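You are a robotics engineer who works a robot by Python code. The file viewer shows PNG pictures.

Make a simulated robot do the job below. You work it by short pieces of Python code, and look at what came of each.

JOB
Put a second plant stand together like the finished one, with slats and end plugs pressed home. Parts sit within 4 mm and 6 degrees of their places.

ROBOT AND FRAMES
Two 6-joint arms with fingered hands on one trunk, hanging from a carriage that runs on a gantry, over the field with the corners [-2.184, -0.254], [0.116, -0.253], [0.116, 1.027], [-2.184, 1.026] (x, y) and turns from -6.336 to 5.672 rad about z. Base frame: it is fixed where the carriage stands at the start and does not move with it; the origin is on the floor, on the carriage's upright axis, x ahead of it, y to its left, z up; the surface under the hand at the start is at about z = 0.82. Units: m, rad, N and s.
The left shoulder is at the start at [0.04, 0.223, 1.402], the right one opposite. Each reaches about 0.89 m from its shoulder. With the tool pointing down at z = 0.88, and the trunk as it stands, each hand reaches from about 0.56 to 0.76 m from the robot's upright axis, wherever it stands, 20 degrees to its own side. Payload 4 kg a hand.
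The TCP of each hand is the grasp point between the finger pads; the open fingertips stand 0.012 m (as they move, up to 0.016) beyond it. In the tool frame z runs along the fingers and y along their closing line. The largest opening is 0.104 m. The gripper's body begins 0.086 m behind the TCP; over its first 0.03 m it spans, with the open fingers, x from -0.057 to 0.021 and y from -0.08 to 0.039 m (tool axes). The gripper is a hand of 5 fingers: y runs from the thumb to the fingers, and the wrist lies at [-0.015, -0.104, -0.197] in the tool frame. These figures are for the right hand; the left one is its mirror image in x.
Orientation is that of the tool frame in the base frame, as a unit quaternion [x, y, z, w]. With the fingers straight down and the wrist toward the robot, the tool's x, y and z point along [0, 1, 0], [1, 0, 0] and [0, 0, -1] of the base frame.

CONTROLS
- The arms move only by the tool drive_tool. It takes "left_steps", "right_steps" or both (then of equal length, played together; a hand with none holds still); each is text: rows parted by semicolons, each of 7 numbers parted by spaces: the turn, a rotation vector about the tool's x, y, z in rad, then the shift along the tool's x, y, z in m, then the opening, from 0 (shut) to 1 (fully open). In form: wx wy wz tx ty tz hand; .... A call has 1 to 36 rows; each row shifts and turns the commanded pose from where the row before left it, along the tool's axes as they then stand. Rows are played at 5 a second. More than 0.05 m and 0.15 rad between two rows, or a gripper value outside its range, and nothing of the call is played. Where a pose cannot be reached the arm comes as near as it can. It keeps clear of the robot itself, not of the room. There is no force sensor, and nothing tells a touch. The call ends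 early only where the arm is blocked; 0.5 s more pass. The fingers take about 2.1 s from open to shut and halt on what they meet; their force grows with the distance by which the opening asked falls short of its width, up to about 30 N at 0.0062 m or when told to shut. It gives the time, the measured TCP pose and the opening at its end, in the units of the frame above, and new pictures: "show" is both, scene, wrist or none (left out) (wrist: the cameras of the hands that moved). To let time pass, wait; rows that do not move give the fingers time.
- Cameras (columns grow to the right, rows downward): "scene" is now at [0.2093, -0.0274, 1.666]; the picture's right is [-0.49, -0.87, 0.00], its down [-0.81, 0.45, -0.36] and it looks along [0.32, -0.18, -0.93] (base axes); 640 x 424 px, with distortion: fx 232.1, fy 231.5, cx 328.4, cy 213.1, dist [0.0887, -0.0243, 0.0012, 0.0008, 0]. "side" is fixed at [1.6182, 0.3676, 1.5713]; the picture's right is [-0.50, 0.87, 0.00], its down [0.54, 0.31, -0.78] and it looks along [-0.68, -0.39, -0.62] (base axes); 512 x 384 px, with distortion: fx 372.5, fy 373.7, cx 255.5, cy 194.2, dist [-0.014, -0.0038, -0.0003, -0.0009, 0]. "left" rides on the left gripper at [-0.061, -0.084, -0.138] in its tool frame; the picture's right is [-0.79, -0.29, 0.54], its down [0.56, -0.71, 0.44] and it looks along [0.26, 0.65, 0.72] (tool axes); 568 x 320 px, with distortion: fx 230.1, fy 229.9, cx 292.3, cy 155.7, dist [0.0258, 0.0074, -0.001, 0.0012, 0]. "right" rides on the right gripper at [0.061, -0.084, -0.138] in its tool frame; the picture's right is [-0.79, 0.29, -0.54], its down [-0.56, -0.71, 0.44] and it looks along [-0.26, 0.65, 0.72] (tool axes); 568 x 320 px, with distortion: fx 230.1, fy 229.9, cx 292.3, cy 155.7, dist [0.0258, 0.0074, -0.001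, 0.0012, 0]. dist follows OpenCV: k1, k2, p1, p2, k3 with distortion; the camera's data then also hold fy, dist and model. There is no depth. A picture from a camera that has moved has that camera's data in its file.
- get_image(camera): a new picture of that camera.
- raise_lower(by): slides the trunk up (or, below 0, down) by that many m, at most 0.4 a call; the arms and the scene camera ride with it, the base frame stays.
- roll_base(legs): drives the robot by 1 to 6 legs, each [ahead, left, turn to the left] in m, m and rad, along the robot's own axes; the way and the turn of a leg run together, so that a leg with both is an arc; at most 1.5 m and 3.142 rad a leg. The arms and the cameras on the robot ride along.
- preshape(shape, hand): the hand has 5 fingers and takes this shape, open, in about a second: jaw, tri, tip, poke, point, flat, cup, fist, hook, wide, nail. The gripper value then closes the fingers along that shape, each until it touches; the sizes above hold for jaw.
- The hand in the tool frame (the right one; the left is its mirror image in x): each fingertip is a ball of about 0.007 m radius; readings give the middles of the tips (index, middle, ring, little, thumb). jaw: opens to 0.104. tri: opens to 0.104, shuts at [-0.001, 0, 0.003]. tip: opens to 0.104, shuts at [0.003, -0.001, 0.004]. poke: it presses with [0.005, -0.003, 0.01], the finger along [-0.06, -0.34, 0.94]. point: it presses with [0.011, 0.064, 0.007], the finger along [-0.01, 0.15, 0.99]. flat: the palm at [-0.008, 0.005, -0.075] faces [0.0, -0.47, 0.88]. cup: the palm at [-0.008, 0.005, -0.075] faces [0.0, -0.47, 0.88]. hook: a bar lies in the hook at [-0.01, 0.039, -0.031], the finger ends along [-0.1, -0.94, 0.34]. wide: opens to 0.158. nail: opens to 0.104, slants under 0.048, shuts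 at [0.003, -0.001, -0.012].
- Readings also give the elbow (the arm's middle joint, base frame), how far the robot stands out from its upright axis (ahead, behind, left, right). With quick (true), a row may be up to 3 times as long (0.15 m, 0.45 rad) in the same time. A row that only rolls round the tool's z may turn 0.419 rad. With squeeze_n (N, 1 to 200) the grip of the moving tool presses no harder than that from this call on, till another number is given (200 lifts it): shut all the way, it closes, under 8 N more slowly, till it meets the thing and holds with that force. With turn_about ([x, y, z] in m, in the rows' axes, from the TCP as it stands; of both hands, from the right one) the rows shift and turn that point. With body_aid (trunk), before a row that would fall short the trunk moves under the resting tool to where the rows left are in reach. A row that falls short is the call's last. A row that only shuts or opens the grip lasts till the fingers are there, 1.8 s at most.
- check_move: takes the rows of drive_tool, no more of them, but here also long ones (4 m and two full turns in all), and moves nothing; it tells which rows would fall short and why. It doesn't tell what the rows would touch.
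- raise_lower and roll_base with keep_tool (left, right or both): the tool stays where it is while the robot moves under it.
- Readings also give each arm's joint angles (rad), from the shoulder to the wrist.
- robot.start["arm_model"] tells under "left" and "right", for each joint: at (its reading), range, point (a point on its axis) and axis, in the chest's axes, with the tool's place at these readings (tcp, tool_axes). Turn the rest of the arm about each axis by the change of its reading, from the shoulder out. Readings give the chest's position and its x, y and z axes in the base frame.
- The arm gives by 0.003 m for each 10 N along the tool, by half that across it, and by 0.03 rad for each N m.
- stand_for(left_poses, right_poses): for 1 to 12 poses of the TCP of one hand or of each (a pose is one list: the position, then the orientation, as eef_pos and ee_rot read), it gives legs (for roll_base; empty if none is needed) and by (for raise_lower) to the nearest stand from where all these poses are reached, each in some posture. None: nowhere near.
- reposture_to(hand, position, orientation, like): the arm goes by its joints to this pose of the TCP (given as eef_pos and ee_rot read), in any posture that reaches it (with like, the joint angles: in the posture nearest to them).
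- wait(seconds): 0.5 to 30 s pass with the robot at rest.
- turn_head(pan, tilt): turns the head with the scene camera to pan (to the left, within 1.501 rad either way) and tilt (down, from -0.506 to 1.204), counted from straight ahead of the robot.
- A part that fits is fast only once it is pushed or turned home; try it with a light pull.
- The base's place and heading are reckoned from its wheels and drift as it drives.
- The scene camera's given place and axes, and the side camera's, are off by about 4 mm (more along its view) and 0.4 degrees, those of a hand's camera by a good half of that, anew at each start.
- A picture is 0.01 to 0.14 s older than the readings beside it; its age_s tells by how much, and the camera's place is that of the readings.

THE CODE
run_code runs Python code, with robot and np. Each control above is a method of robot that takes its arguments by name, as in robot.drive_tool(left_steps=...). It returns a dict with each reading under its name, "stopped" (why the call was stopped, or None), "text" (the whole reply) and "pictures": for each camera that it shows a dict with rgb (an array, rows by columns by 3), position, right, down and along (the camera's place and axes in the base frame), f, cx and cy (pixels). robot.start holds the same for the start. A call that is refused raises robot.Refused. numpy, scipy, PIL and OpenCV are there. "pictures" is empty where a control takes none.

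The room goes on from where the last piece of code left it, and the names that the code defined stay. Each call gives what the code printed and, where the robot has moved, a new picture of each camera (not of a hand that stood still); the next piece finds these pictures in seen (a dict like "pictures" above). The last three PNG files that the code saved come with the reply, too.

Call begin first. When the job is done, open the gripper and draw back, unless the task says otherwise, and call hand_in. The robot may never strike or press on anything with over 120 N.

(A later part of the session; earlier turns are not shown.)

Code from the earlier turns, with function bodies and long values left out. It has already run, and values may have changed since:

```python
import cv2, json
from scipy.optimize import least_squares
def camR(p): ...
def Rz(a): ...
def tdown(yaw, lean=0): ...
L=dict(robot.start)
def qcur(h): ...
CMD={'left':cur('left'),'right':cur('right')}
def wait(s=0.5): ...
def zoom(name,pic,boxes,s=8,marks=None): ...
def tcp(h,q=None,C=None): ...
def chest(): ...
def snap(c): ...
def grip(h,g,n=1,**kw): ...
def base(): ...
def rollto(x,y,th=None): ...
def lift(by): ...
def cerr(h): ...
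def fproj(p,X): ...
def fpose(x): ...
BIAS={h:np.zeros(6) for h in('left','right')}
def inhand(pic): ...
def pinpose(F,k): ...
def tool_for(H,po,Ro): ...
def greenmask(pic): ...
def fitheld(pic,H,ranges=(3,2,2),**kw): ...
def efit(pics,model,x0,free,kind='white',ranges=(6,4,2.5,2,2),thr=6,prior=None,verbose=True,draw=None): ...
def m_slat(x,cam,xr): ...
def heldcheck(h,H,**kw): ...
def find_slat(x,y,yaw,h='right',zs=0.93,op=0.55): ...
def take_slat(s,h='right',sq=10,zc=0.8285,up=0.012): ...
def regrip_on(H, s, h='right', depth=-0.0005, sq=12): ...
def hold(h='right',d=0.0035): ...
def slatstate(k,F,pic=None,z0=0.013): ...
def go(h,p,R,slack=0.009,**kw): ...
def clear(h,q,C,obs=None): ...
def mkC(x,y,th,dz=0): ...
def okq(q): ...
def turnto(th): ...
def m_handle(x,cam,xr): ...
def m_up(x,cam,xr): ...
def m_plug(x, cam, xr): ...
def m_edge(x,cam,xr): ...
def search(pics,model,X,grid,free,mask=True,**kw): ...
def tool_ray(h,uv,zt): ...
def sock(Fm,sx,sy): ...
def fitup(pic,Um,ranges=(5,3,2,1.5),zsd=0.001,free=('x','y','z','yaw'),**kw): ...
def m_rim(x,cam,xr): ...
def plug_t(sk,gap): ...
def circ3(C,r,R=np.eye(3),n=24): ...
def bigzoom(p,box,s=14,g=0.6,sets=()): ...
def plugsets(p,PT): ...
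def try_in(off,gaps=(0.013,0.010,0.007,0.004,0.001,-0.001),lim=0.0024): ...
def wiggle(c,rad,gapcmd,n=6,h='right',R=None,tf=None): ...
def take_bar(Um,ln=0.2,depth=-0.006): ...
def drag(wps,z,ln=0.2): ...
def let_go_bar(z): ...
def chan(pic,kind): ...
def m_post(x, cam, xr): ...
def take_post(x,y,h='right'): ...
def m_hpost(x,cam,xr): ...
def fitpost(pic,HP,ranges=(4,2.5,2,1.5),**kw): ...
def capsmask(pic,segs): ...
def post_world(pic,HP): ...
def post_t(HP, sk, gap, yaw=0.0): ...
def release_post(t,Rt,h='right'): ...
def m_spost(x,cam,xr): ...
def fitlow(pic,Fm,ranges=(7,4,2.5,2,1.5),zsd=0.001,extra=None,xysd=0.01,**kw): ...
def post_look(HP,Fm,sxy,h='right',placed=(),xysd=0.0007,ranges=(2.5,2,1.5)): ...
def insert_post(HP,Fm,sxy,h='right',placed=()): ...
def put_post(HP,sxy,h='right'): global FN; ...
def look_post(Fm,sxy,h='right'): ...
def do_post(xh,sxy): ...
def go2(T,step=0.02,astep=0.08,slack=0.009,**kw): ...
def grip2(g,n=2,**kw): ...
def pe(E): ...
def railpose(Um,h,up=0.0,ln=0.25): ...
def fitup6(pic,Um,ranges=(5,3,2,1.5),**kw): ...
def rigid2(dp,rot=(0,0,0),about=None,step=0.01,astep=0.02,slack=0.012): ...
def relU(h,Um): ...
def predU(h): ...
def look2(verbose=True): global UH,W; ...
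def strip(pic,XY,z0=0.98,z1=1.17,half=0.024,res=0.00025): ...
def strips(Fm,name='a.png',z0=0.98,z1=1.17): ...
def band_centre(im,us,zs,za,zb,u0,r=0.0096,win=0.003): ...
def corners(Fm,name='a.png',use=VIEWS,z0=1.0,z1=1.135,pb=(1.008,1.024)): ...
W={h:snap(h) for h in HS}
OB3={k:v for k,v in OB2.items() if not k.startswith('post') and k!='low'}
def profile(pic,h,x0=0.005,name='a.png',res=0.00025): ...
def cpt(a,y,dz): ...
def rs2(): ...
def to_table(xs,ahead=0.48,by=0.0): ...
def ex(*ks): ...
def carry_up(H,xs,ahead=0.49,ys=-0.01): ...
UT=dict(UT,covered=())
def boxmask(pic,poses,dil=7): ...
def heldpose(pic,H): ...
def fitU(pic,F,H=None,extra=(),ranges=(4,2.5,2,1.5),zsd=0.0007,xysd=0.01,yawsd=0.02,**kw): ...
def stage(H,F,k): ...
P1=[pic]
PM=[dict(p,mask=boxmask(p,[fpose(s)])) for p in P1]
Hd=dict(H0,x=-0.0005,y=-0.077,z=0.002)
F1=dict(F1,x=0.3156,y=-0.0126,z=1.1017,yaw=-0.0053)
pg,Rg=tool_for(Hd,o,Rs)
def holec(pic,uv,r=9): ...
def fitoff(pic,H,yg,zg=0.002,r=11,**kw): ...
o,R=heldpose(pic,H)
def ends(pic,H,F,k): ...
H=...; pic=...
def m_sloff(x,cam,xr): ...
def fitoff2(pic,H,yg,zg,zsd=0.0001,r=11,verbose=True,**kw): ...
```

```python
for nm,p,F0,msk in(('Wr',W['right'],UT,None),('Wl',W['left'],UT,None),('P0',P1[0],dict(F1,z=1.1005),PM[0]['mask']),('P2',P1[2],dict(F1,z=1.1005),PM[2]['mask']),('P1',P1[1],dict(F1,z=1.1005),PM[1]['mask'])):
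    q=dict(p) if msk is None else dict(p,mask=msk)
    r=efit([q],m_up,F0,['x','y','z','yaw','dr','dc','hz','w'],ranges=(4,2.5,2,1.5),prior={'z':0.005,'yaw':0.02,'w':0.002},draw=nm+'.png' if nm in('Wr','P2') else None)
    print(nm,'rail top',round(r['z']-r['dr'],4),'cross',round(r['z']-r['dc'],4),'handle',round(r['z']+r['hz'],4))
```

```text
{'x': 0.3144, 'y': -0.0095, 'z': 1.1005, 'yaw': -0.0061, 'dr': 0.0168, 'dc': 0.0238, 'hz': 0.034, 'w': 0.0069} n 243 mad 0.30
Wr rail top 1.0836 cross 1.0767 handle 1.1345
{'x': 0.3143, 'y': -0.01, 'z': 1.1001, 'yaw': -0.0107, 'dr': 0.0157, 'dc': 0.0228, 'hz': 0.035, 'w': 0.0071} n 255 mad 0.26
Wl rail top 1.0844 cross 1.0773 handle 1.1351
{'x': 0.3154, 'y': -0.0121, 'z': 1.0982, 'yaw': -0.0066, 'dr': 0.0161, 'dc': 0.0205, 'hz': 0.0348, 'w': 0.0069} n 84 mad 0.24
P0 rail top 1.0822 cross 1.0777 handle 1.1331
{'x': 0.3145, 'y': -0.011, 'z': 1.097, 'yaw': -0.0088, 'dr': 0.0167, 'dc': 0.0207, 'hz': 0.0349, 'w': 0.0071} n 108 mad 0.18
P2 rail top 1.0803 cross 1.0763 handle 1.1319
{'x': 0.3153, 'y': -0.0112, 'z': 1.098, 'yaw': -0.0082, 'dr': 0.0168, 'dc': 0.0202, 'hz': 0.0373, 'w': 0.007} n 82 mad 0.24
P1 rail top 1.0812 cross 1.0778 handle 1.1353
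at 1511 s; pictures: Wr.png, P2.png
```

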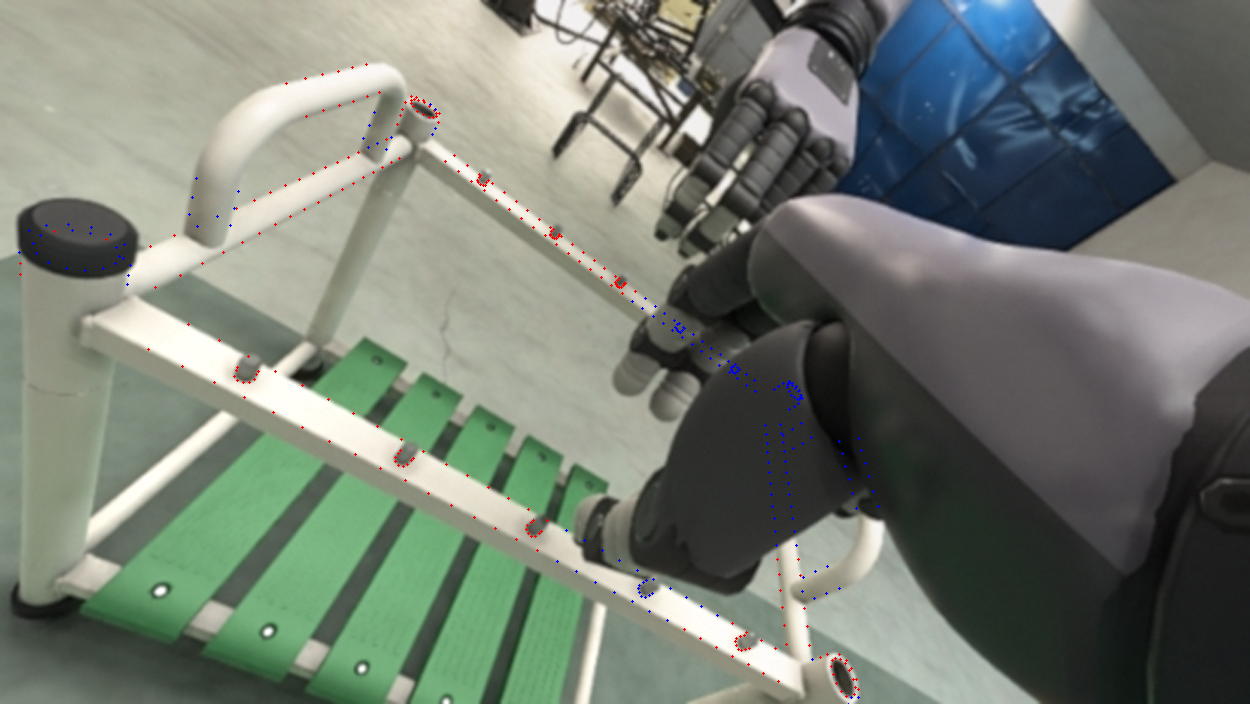

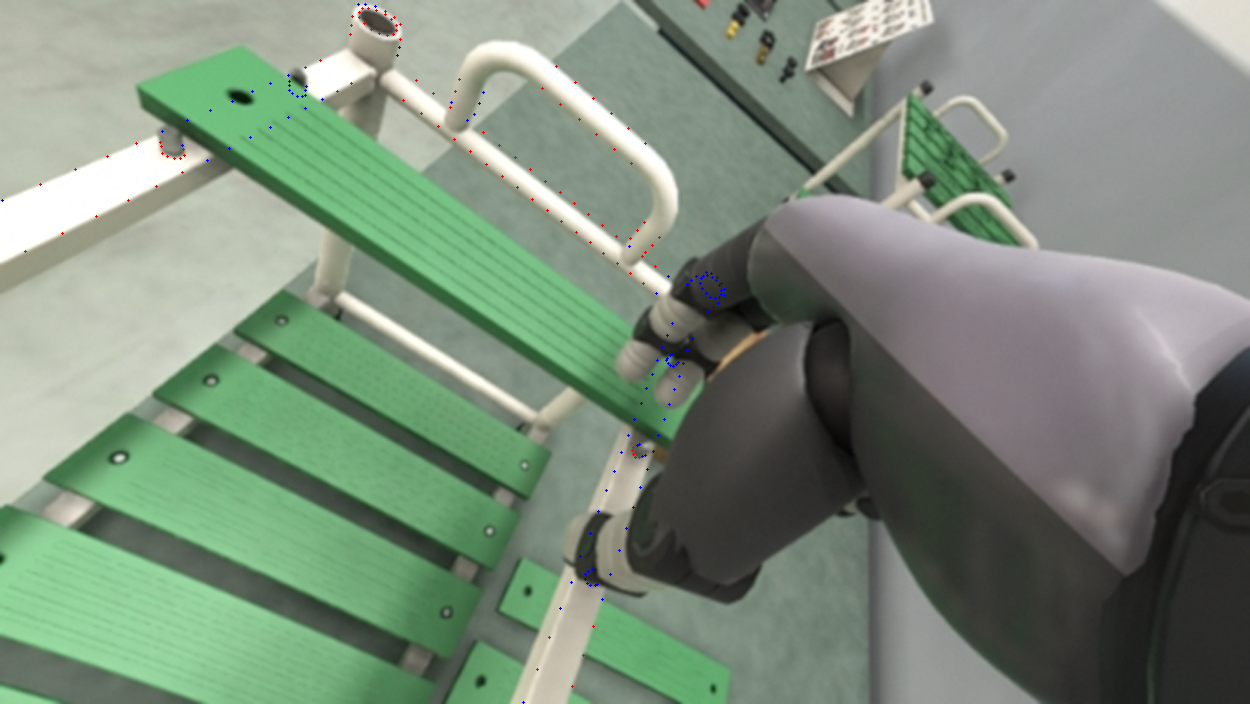

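```python
F1=dict(F1,z=1.0994,dr=0.0162,dc=0.0215,hz=0.035,w=0.007)
H=fitoff2(pic,H,0.077,0.002)
Fq=fitU(pic,F1,H,zsd=0.0002,yawsd=0.001)
def sl_t(H,F,k,gap):
    pp,Rp=pinpose(F,k);return tool_for(H,pp+[0,0,0.0098+gap],Rp)
pt,Rt=sl_t(H,F1,1.5,0.018);go('right',pt,Rt,step=0.003)
pt,Rt=sl_t(H,F1,2,0.018);go('right',pt,Rt,step=0.004);wait(0.5)
pic=snap('right');H=fitoff2(pic,H,0.077,0.002);Fq=fitU(pic,F1,H,zsd=0.0002,yawsd=0.001,draw='a.png')
print(ends(pic,H,F1,2).round(1).tolist(),ends(pic,H,Fq,2).round(1).tolist(),cerr('right'))
zoom('b.png',snap('side'),[(290,20,400,110)],8)
```

```text
holes [ 0.0006  0.0016 -0.0111  0.0196]
{'x': 0.0007, 'y': 0.0011, 'z': 0.002, 'yaw': -0.0093, 'roll': 0.0229, 'pitch': 0.0113} n 76 mad 0.15
{'x': 0.3148, 'y': -0.0113, 'z': 1.0993, 'yaw': -0.0076} n 35 mad 0.14
holes [ 0.0006  0.0015 -0.0101  0.0213]
{'x': 0.0007, 'y': 0.0011, 'z': 0.002, 'yaw': -0.0089, 'roll': 0.0246, 'pitch': 0.0115} n 77 mad 0.17
{'x': 0.3159, 'y': -0.0115, 'z': 1.0996, 'yaw': -0.0064} n 34 mad 0.21
[[-1.3, 0.5, 18.1], [-1.6, 0.5, 17.6]] [[-1.8, -0.4, 17.9], [-1.8, -0.4, 17.5]] [-1.3  0.6  0.   0.5 -0.9 -1.9]
at 1514 s; pictures: scene, right, side, a.png, b.png
```

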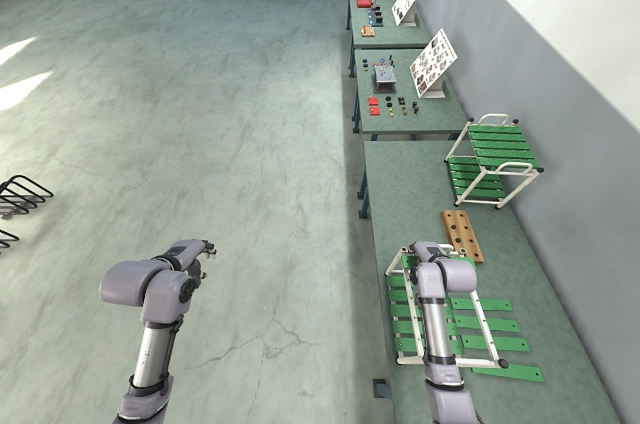

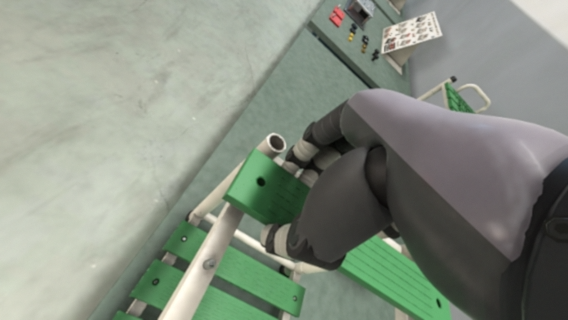

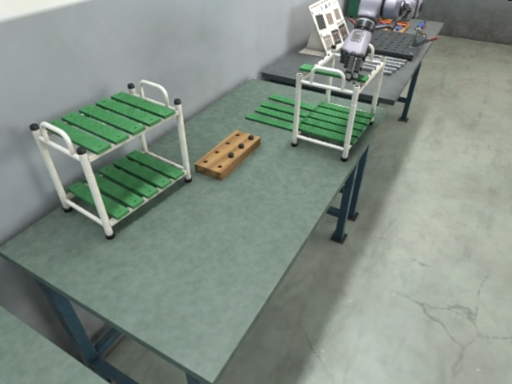

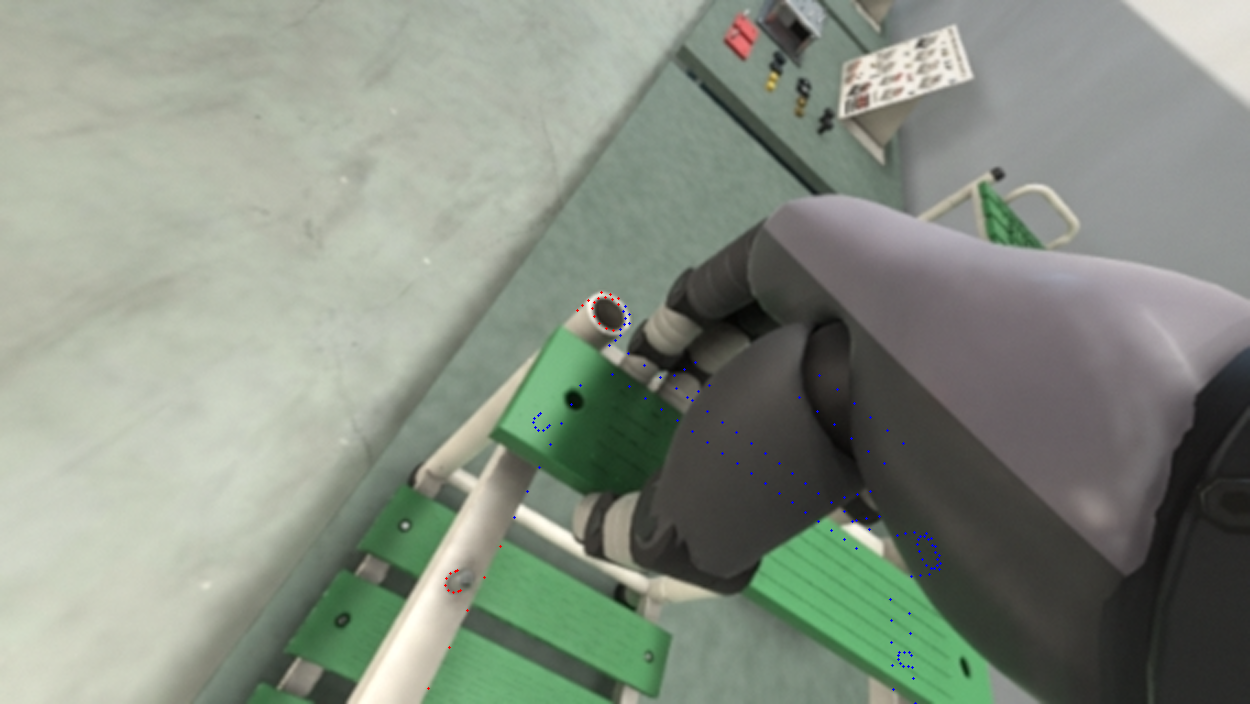

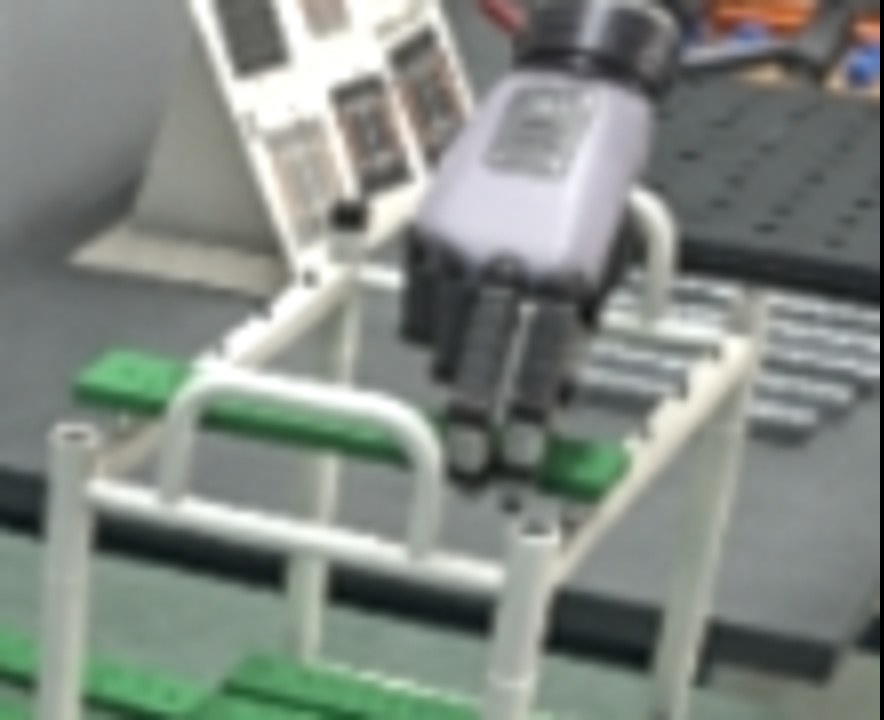

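```python
def meas(H,F,k,yg,zg,wq=0.5):
    assert L['right_opening']>0.028
    pic=snap('right');H=fitoff2(pic,H,yg,zg,verbose=False);assert H['_n']>50 and H['_mad']<0.4
    Fq=fitU(pic,F,H,zsd=0.0002,yawsd=0.001,xysd=0.002,verbose=False)
    e=ends(pic,H,F,k)
    if Fq['_n']>20 and Fq['_mad']<0.4: e=(1-wq)*e+wq*ends(pic,H,Fq,k)
    return pic,H,e
def alignoff(H,F,k,yg,zg,g0=0.0155,tol=0.6,aim=np.zeros((2,3)),h='right'):
    Rp=Rz(F['yaw']);pt,Rt=sl_t(H,F,k,g0);go(h,pt+[0,0,0.003],Rt,step=0.003,slack=0.015);go(h,pt,Rt,step=0.0015,slack=0.015);wait(0.5)
    for i in range(10):
        pic,H,he=meas(H,F,k,yg,zg);he=he-aim;e=he/1000;ez=e[:,2]-g0;print(' al',he.round(1).tolist())
        if np.linalg.norm(he[:,:2],axis=1).max()<tol and np.abs(ez).max()<0.0016: break
        dyaw=(e[0,0]-e[1,0])/0.2;droll=-(ez[0]-ez[1])/0.2;f=0.5+yg/0.2
        dp=-Rp@np.array([f*e[0,0]+(1-f)*e[1,0],e[:,1].mean(),f*ez[0]+(1-f)*ez[1]])*0.6
        dyaw=0.7*dyaw if abs(dyaw)>0.0015 else 0;droll=0.7*droll if abs(droll)>0.006 else 0
        BIAS[h]+=np.r_[dp,Rp@[droll,0,dyaw]]
        go(h,pt+[0,0,0.003],Rt,step=0.003,slack=0.015);go(h,pt,Rt,step=0.0015,slack=0.015);wait(0.5)
    return H,pt-[0,0,g0],Rt,he
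def downoff(H,F,k,yg,zg,p0,Rt,gaps=(0.011,0.008,0.0055,0.003),h='right'):
    for gap in gaps:
        go(h,p0+[0,0,gap],Rt,step=0.0016,slack=0.015);wait(0.5)
        pic,H,he=meas(H,F,k,yg,zg);print(' gap',gap,he.round(1).tolist(),cerr(h),L['right_opening'])
        if he[:,2].max()-gap*1000>3.0: break
    return H,he,pic
F1=dict(F1,x=0.3156,y=-0.012,yaw=-0.006)
H,p0,Rt,he=alignoff(H,F1,2,0.077,0.002)
H,he,pic=downoff(H,F1,2,0.077,0.002,p0,Rt)
zoom('b.png',pic,[(215,125,315,235),(390,260,470,320)],7)
```

```text
al [[-0.3, 0.9, 15.3], [-1.9, 0.9, 15.0]]
 al [[0.1, -0.5, 15.0], [-0.2, -0.5, 14.2]]
 gap 0.011 [[-0.1, -0.3, 11.4], [0.1, -0.3, 10.7]] [-0.4 -0.1  0.1  3.3  0.5  0.8] 0.0333
 gap 0.008 [[-0.5, -1.1, 7.5], [3.9, -1.1, 9.2]] [-0.4 -0.9 -0.5  1.1 -0.5  2.1] 0.0331
 gap 0.0055 [[-0.7, -0.7, 7.3], [3.6, -0.6, 8.5]] [-0.8 -0.   1.5  4.1 -1.5  2.7] 0.0331
at 1521 s; pictures: scene, right, side, b.png
```

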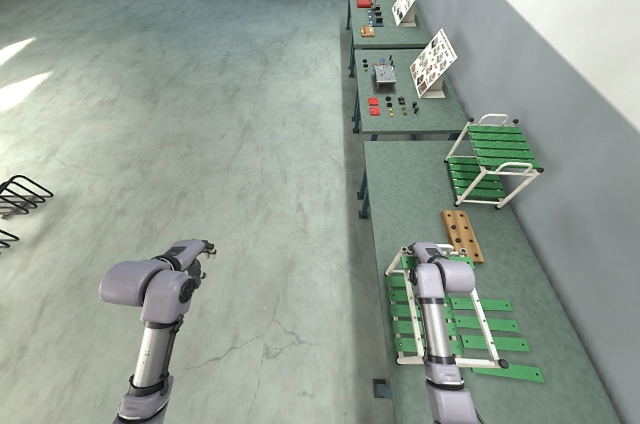

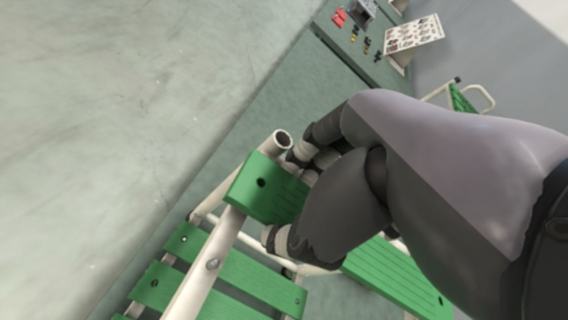

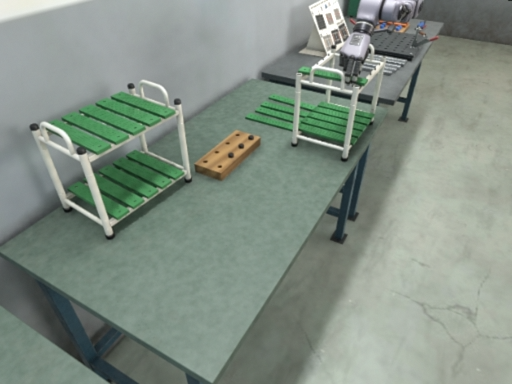

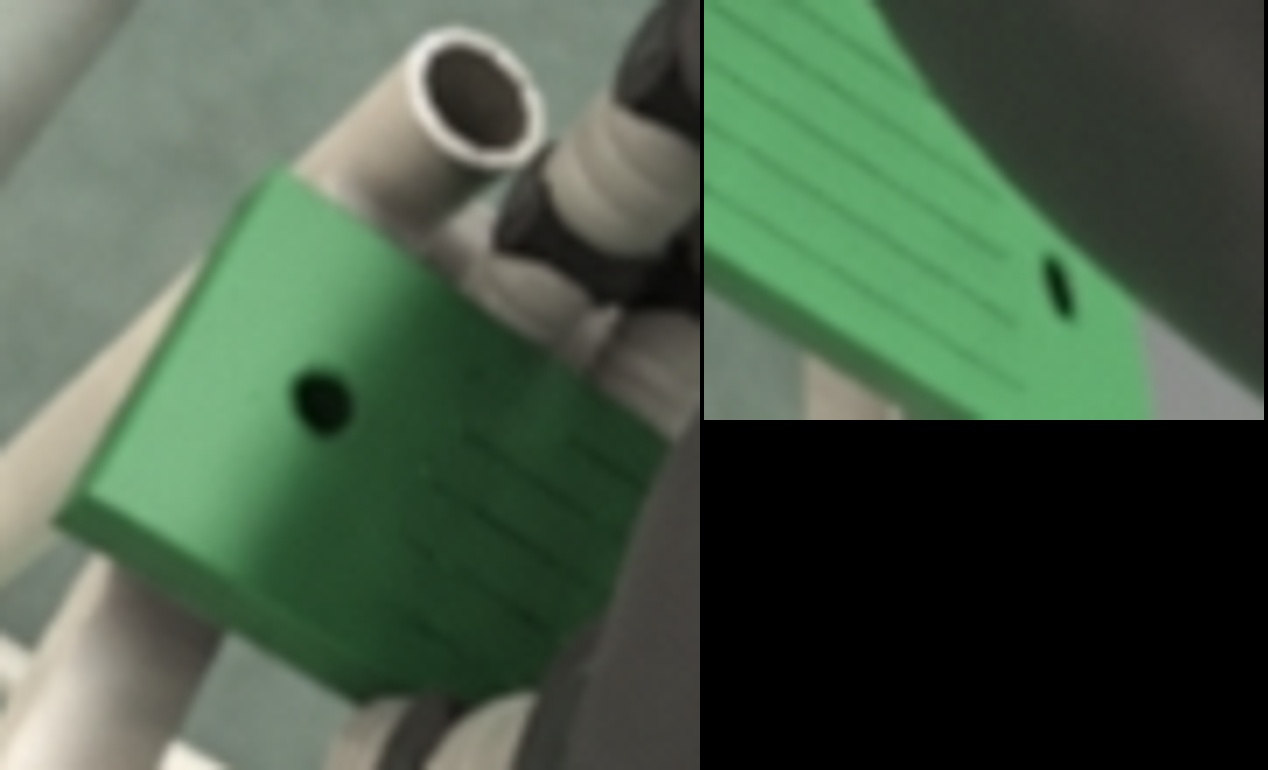

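```python
go('right',p0+[0,0,0.0155],Rt,step=0.003,slack=0.015);wait(0.5)
pic,H,he=meas(H,F1,2,0.077,0.002);print(he.round(1).tolist())
H,p0,Rt,he=alignoff(H,F1,2,0.077,0.002,g0=0.014)
H,he,pic=downoff(H,F1,2,0.077,0.002,p0,Rt,gaps=(0.008,0.0055,0.003))
zoom('b.png',pic,[(215,125,315,235),(390,260,470,320)],7)
```

```text
[[0.6, 0.2, 15.3], [-1.1, 0.2, 14.2]]
 al [[0.1, -1.6, 14.4], [6.0, -1.5, 14.0]]
 al [[-0.4, -0.2, 14.4], [0.7, -0.2, 13.3]]
 al [[-0.3, 0.4, 13.7], [0.3, 0.4, 12.4]]
 al [[-0.0, -0.3, 14.5], [-1.3, -0.3, 14.8]]
 al [[0.7, -0.1, 13.7], [-0.2, -0.1, 13.9]]
 al [[0.1, -0.5, 14.3], [0.7, -0.5, 13.9]]
 al [[0.7, -0.4, 14.4], [1.6, -0.4, 13.8]]
 al [[0.5, -0.3, 14.7], [-0.2, -0.3, 13.8]]
 al [[-0.4, -0.1, 15.1], [-1.4, -0.1, 13.8]]
 al [[-0.9, -0.4, 13.5], [4.3, -0.4, 10.2]]
 gap 0.008 [[0.0, 0.4, 7.6], [-2.7, 0.4, 9.2]] [ 0.6 -0.7  0.7 -1.9 -4.2  4.3] 0.033
 gap 0.0055 [[0.6, -0.3, 6.8], [-1.9, -0.3, 9.4]] [ 1.2 -1.3  2.5 -3.1 -6.1  6.2] 0.033
at 1546 s; pictures: scene, side, b.png
```

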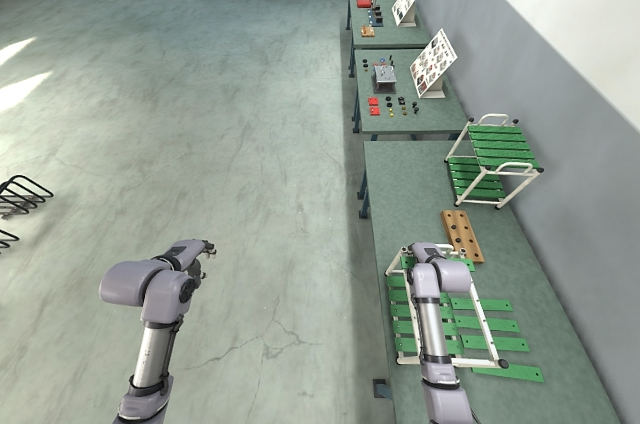

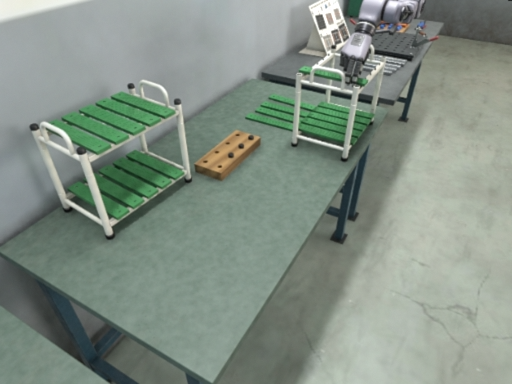

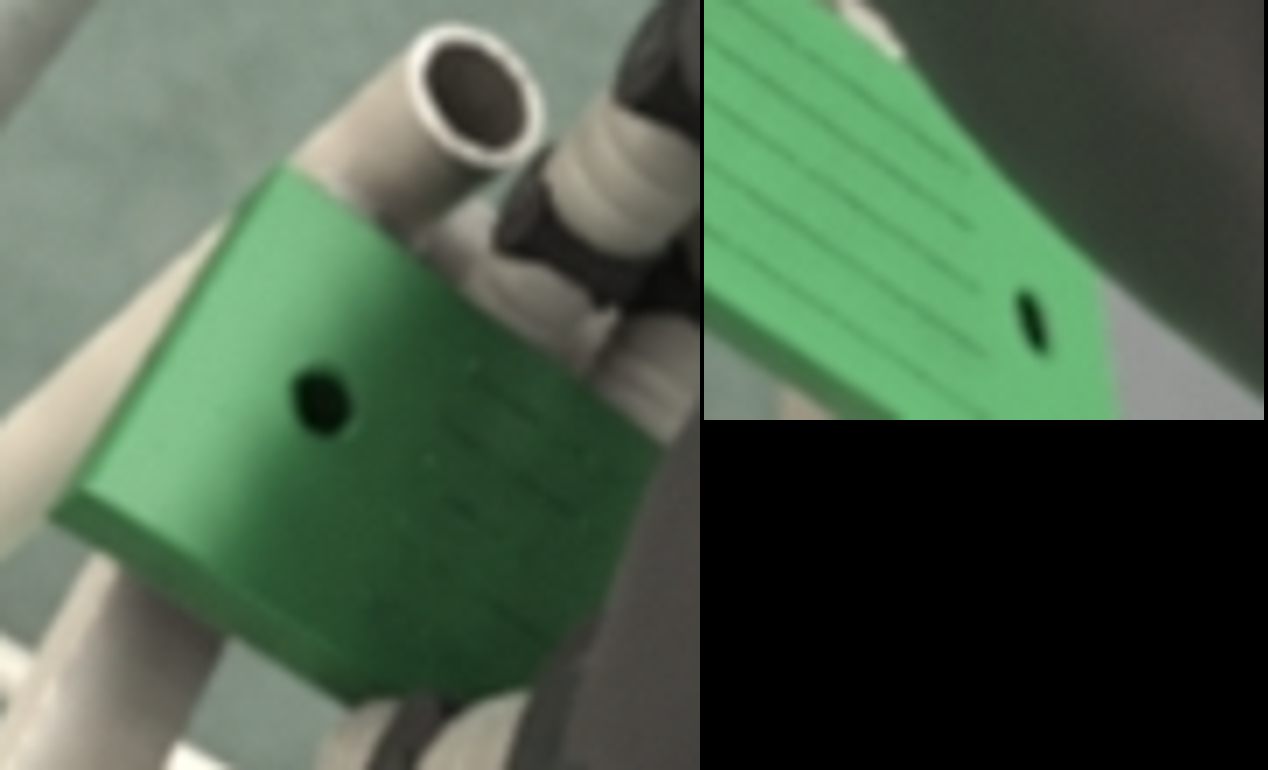

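```python
go('right',p0+[0,0,0.015],Rt,step=0.003,slack=0.015);wait(0.5)
ZG=0.004
hold('right',0.0045)
for i in range(4):
    go('right',p0+[0,0,0.018],Rt,step=0.003,slack=0.015);go('right',p0+[0,0,0.015],Rt,step=0.0015,slack=0.015);wait(0.5)
    pic,H,he=meas(H,F1,2,0.077,ZG);print(he.round(1).tolist(),round(H['yaw'],4),round(H['roll'],4),L['right_opening'])
```

```text
hold 0.033 0.0327
[[-1.8, 0.8, 16.6], [-2.0, 0.9, 9.5]] -0.0036 0.0805 0.0329
[[-1.3, 0.9, 17.6], [-1.4, 1.0, 9.8]] -0.0034 0.0844 0.0329
[[-2.3, -0.2, 16.3], [-2.5, -0.1, 10.3]] -0.004 0.0773 0.0329
[[-1.9, 0.4, 17.2], [-3.0, 0.5, 11.8]] -0.0095 0.0719 0.0329
at 1556 s; pictures: scene, right, side
```

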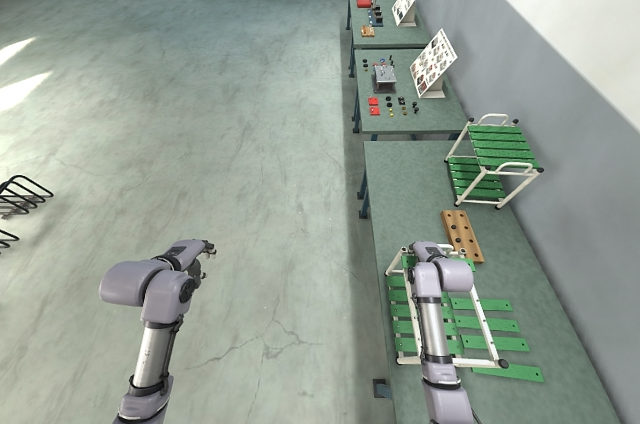

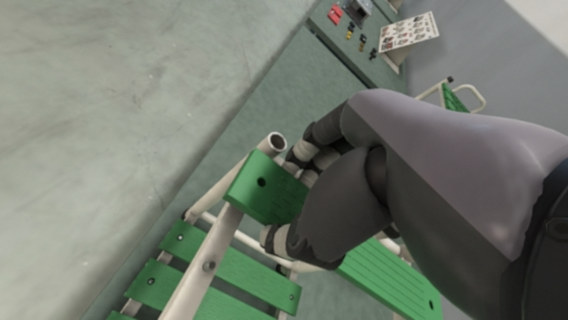

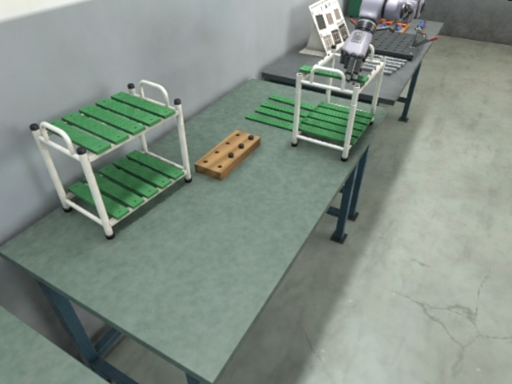

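```python
def trim(he,yg,gain=0.7,aim=(0,0,0)):
    e=he/1000;Rp=Rz(F1['yaw']);f=0.5+yg/0.2;ex0,ex1=e[0,0]-aim[0]/1000,e[1,0]-aim[1]/1000
    dyaw=(ex0-ex1)/0.2
    BIAS['right']+=np.r_[-Rp@np.array([f*ex0+(1-f)*ex1,e[:,1].mean()-aim[2]/1000,0])*gain,0,0,gain*dyaw]
for i in range(5):
    trim(he,0.077);go('right',p0+[0,0,0.015],Rt,step=0.003,slack=0.015);go('right',p0+[0,0,0.012],Rt,step=0.0015,slack=0.015);wait(0.5)
    pic,H,he=meas(H,F1,2,0.077,ZG);print(he.round(1).tolist(),round(H['yaw'],4),round(H['roll'],4),cerr('right'))
    if he[1,2]<8 and np.abs(he[0,:2]).max()<0.7: break
```

```text
[[-0.6, 1.0, 15.2], [-3.2, 1.1, 9.6]] -0.0175 0.0724 [-0.1 -0.4  1.5  0.1 -5.3  0.8]
[[-1.1, -0.0, 14.4], [0.8, 0.0, 9.1]] -0.0049 0.0719 [-1.3 -0.9  0.5  0.2 -1.9  2.3]
[[0.0, 0.6, 12.4], [-1.3, 0.6, 9.3]] -0.0132 0.06 [-0.9 -0.5 -1.1  0.9  5.8 -0.2]
[[0.5, 0.7, 14.3], [0.9, 0.8, 9.0]] -0.0051 0.0693 [-0.3  0.4  0.5  2.8  4.8 -4.6]
[[0.5, -0.2, 13.7], [-0.2, -0.1, 9.7]] -0.0113 0.0658 [ 0.1 -1.1  0.1 -0.2  4.8 -3.4]
at 1566 s; pictures: scene, right, side
```

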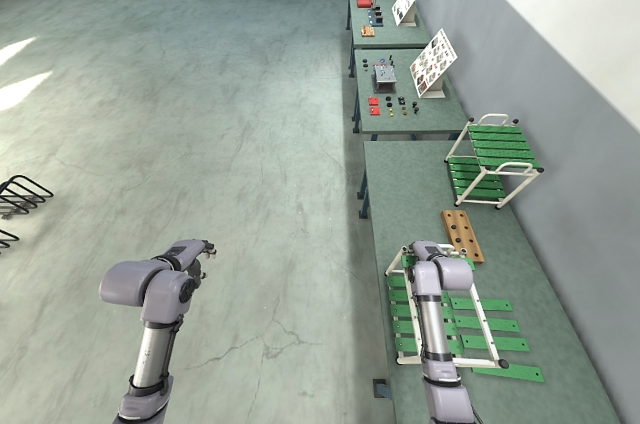

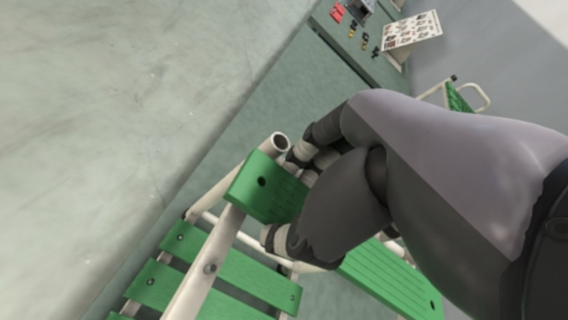

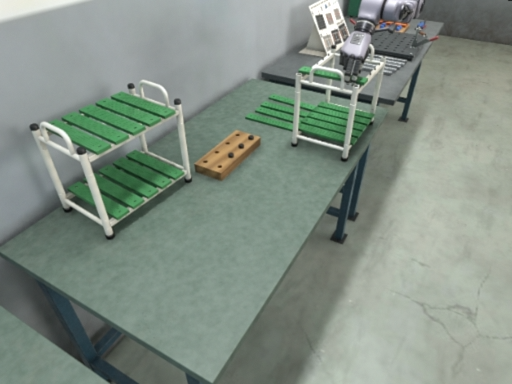

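```python
for gap in(0.009,0.0065,0.004,0.002):
    go('right',p0+[0,0,gap],Rt,step=0.0016,slack=0.015);wait(0.5)
    pic,H,he=meas(H,F1,2,0.077,ZG);c=cerr('right');print(gap,he.round(1).tolist(),round(H['yaw'],4),round(H['roll'],4),c)
    if c[2]>2.6: break
zoom('b.png',pic,[(215,125,315,235),(390,260,470,320)],7)
```

```text
0.009 [[0.8, 0.1, 10.9], [0.4, 0.1, 9.6]] -0.0099 0.0509 [ 0.6 -0.3  0.7  0.8  3.8 -3.3]
0.0065 [[0.5, -0.7, 8.9], [0.4, -0.7, 8.3]] -0.0095 0.0483 [-0.1 -1.2  1.2 -0.2  4.8 -3.2]
0.004 [[-0.1, -0.3, 6.3], [0.3, -0.3, 6.1]] -0.0059 0.0488 [-0.6 -0.2  1.2 -2.4  2.8 -1.9]
0.002 [[-0.1, -0.6, 5.0], [0.4, -0.6, 4.5]] -0.0064 0.0503 [ 0.1 -0.9  1.9 -2.4  0.9 -1.5]
at 1571 s; pictures: scene, right, side, b.png
```

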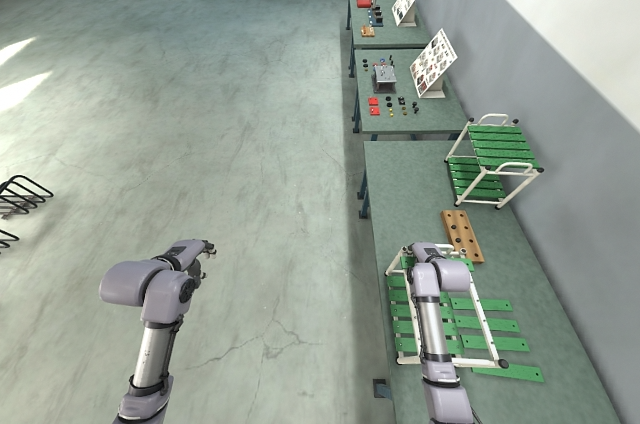

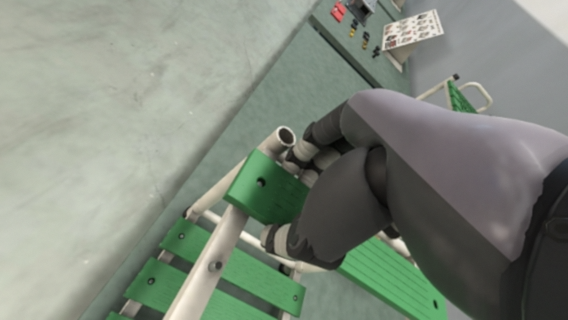

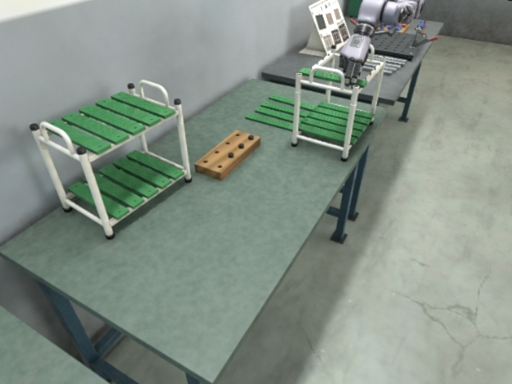

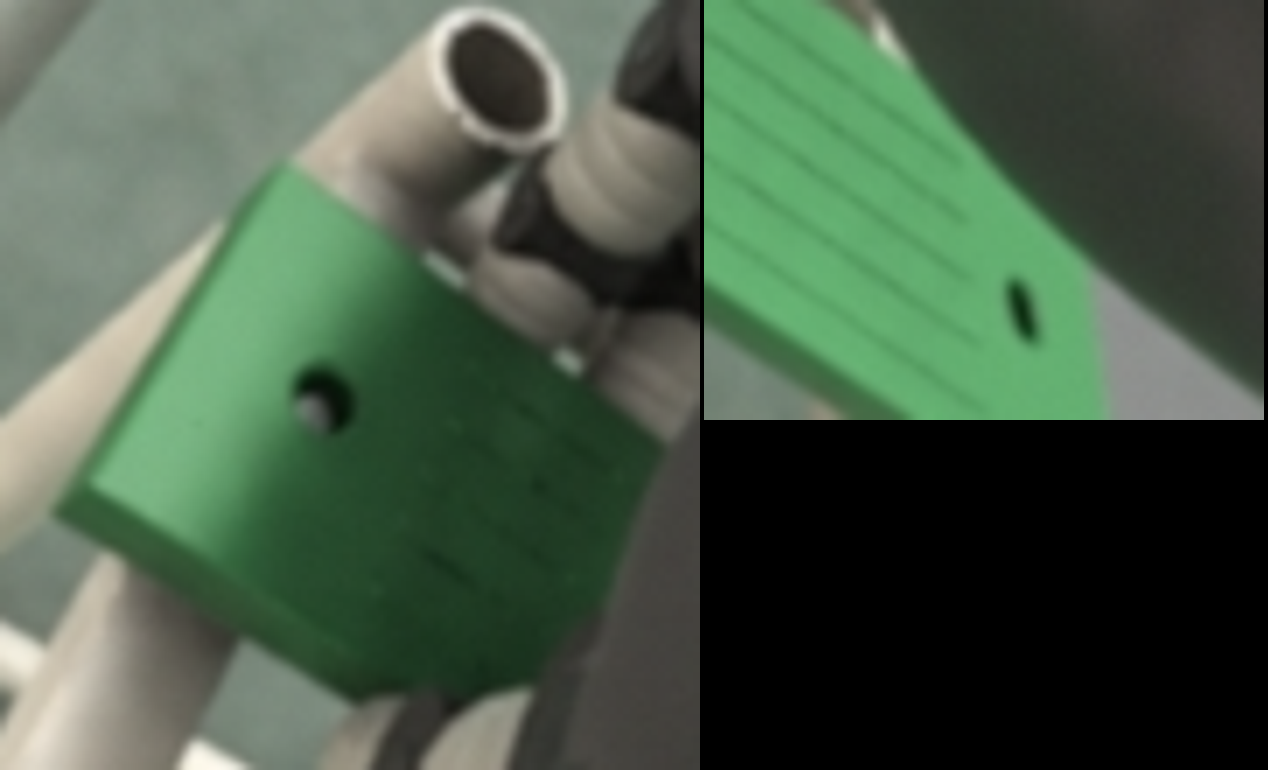

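```python
go('right',p0+[0,0,0.0035],Rt,step=0.0016,slack=0.015)
grip('right',0.42,2,squeeze_n=200)
go('right',p0+[0,0,0.010],Rt,step=0.003,slack=0.015);go('right',p0+[0,0,0.03],Rt,step=0.006,slack=0.015)
go('right',p0+[-0.03,0,0.045],Rt,step=0.01,slack=0.015);BIAS['right'][:]=0
pp,Rp=pinpose(F1,2)
go('right',pp+[-0.04,0.0,0.05],tdown(0),step=0.015);wait(0.5)
pic=snap('right');F1=dict(F1,covered=(2,));F1=fitU(pic,F1,zsd=0.001);e=slatstate(2,F1,pic,z0=0.0105)
zoom('b.png',pic,[(90,40,260,190),(320,200,420,320)],4)
```

```text
{'x': 0.3149, 'y': -0.0121, 'z': 1.099, 'yaw': -0.0071} n 90 mad 0.26
rests [[0.1, 0.5, -0.1], [0.1, 0.5, 1.3]] 67 0.1
at 1579 s; pictures: scene, right, side, b.png
```

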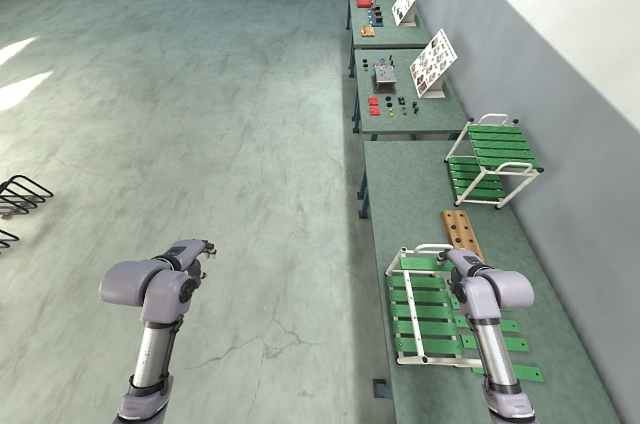

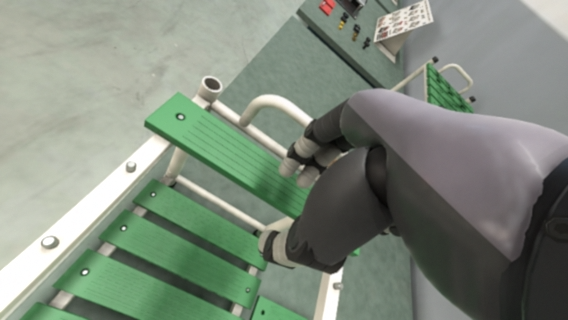

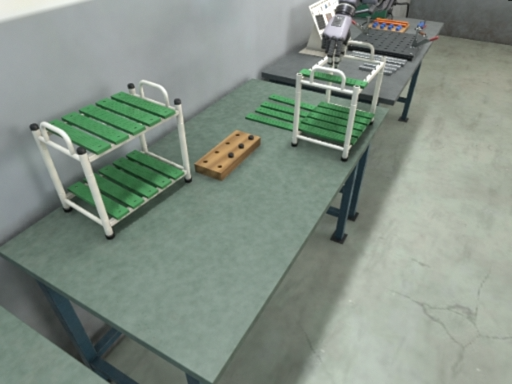

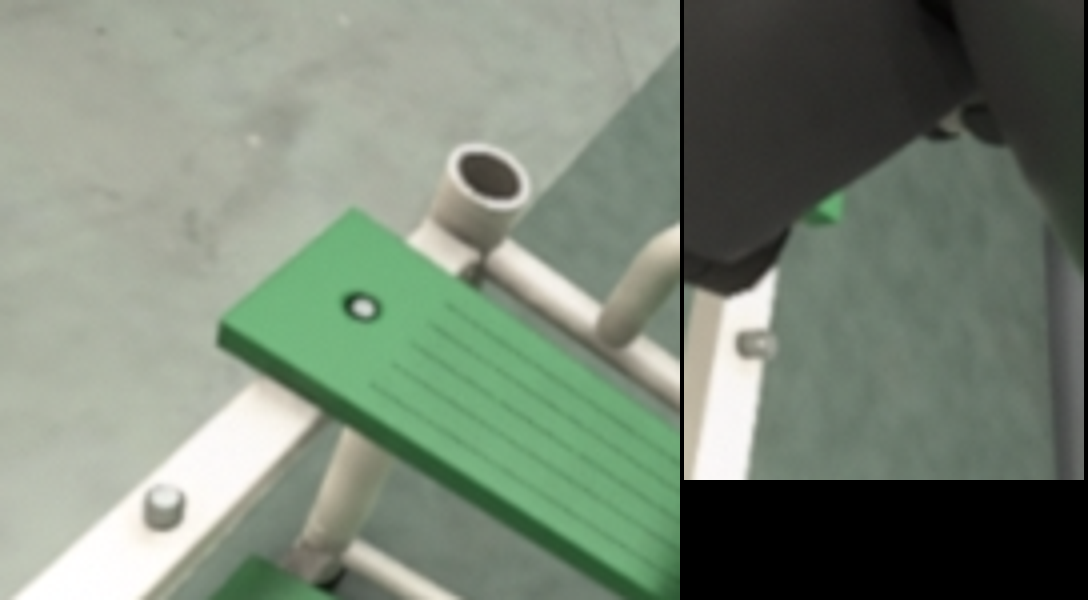

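```python
def up_home():
    p,R=CMD['right'];go('right',[p[0],p[1],max(p[2],1.185)],tdown(0),step=0.02,slack=0.015);BIAS['right'][:]=0
    t=cpt(0.48,-0.28,0);go('right',[t[0],t[1],max(p[2],1.185)],tdown(0),step=0.025)
def to_table(xs,ahead=0.48,by=0.0):
    up_home()
    b=base();rollto(b[0],by);rollto(xs-ahead,by,0.0);rs2()
    t=[xs,-0.277,tcp('right')[0][2]];go('right',t,tdown(0),step=0.03)
    q=qcur('right');C=mkC(*base(),1.42-1.4026);print('clear',clear('right',q,C,OB3));assert clear('right',q,C,OB3)[0]>0.02
    lift(1.42-chest()[0][2]);rs2()
to_table(0.16,0.455)
sB=find_slat(0.224,-0.274,-0.01)
sA=find_slat(0.14,-0.285,-0.08)
print(clear('right',qcur('right'),chest(),ex('table')))
```

```text
base [-0.0932 -0.0118  0.0084] [-0.095, -0.0105, 0.005]
base [-0.2966 -0.0006  0.0014] [-0.2955, 0.0008, 0.002]
clear (0.062, 'leaf')
chest [-0.2958, -0.0006, 1.4216]
{'x': 0.2229, 'y': -0.2745, 'z': 0.8291, 'yaw': -0.0115} n 103 mad 0.09
{'x': 0.1416, 'y': -0.2811, 'z': 0.8291, 'yaw': -0.0857} n 101 mad 0.09
(0.032, 'leaf')
at 1600 s; pictures: scene, right, left, side
```

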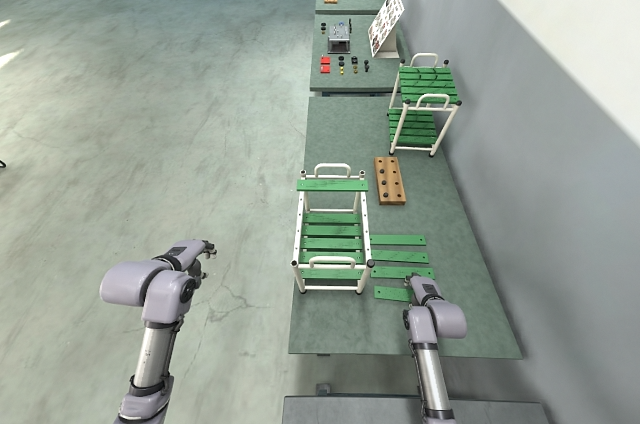

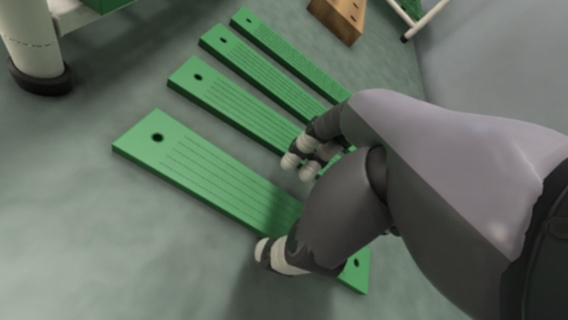

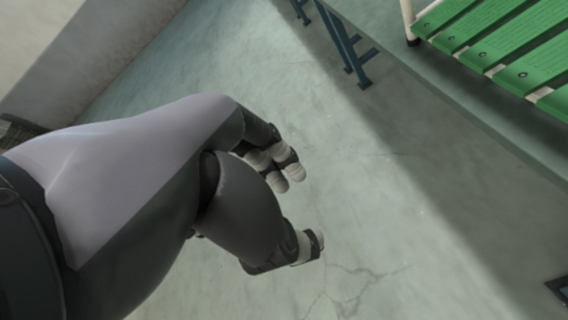

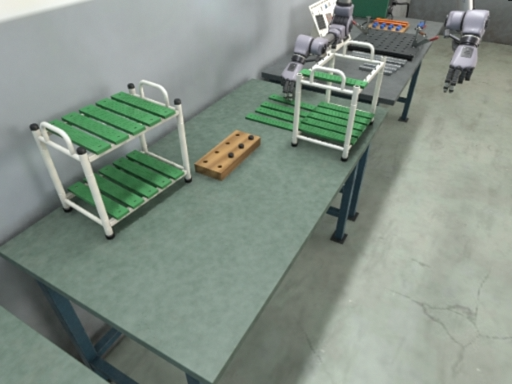

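```python
H,pg,Rg=take_slat(sA,zc=0.8295)
H,pg,Rg=regrip_on(H,sB,depth=0.002)
grip('right',0,1,squeeze_n=15);wait(1)
pic,H=heldcheck('right',H);assert H['z']>0
pic,H=carry_up(H,0.231,ahead=0.48)
F1=fitU(pic,F1,H,ranges=(8,5,3,2,1.5),zsd=0.001,draw='a.png')
```

```text
at slat [ 1.4  0.8  2.4  0.2 -2.9  1.8] 0.8319
{'x': 0.0004, 'y': -0.001, 'z': -0.0031, 'yaw': -0.0017, 'pitch': 0.0079, 'roll': -0.0024} n 100 mad 0.10
0.0372 [0.0088, 0.0237, 0.0043] [-0.01, 0.0226, 0.0037] [0.0001, -0.0311, 0.0026]
{'x': -0.0028, 'y': -0.0009, 'z': -0.0034, 'yaw': -0.0057, 'pitch': 0.0051, 'roll': -0.0016} n 101 mad 0.08
{'x': -0.0017, 'y': -0.0007, 'z': -0.0031, 'yaw': -0.0087, 'pitch': -0.0006, 'roll': 0.0045} n 99 mad 0.11
0.0365
set down [ 0.2  0.3  0.1 -3.6  8.4  1.7]
{'x': 0.2232, 'y': -0.2746, 'z': 0.8391, 'yaw': -0.0046} n 101 mad 0.11
{'x': -0.0001, 'y': 0.0, 'z': 0.0015, 'yaw': -0.0061, 'pitch': 0.0096, 'roll': -0.013} n 100 mad 0.10
opening 0.036
{'x': -0.0001, 'y': 0.0, 'z': 0.0014, 'yaw': -0.0069, 'pitch': 0.0135, 'roll': -0.0139} n 101 mad 0.10
chest [-0.2956, 0.0011, 1.599]
{'x': -0.0002, 'y': -0.0001, 'z': 0.0016, 'yaw': -0.0056, 'pitch': 0.0206, 'roll': -0.0115} n 97 mad 0.11
base [-0.2509  0.2789  0.0058] [-0.2499, 0.2769, 0.001]
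{'x': 0.0001, 'y': 0.0003, 'z': 0.0011, 'yaw': -0.0097, 'pitch': 0.0112, 'roll': -0.0199} n 101 mad 0.12
[ 0.2319 -0.0049  1.1807]
{'x': 0.3145, 'y': -0.0117, 'z': 1.0984, 'yaw': -0.0068} n 138 mad 0.30
at 1632 s; pictures: scene, right, left, side, a.png
```

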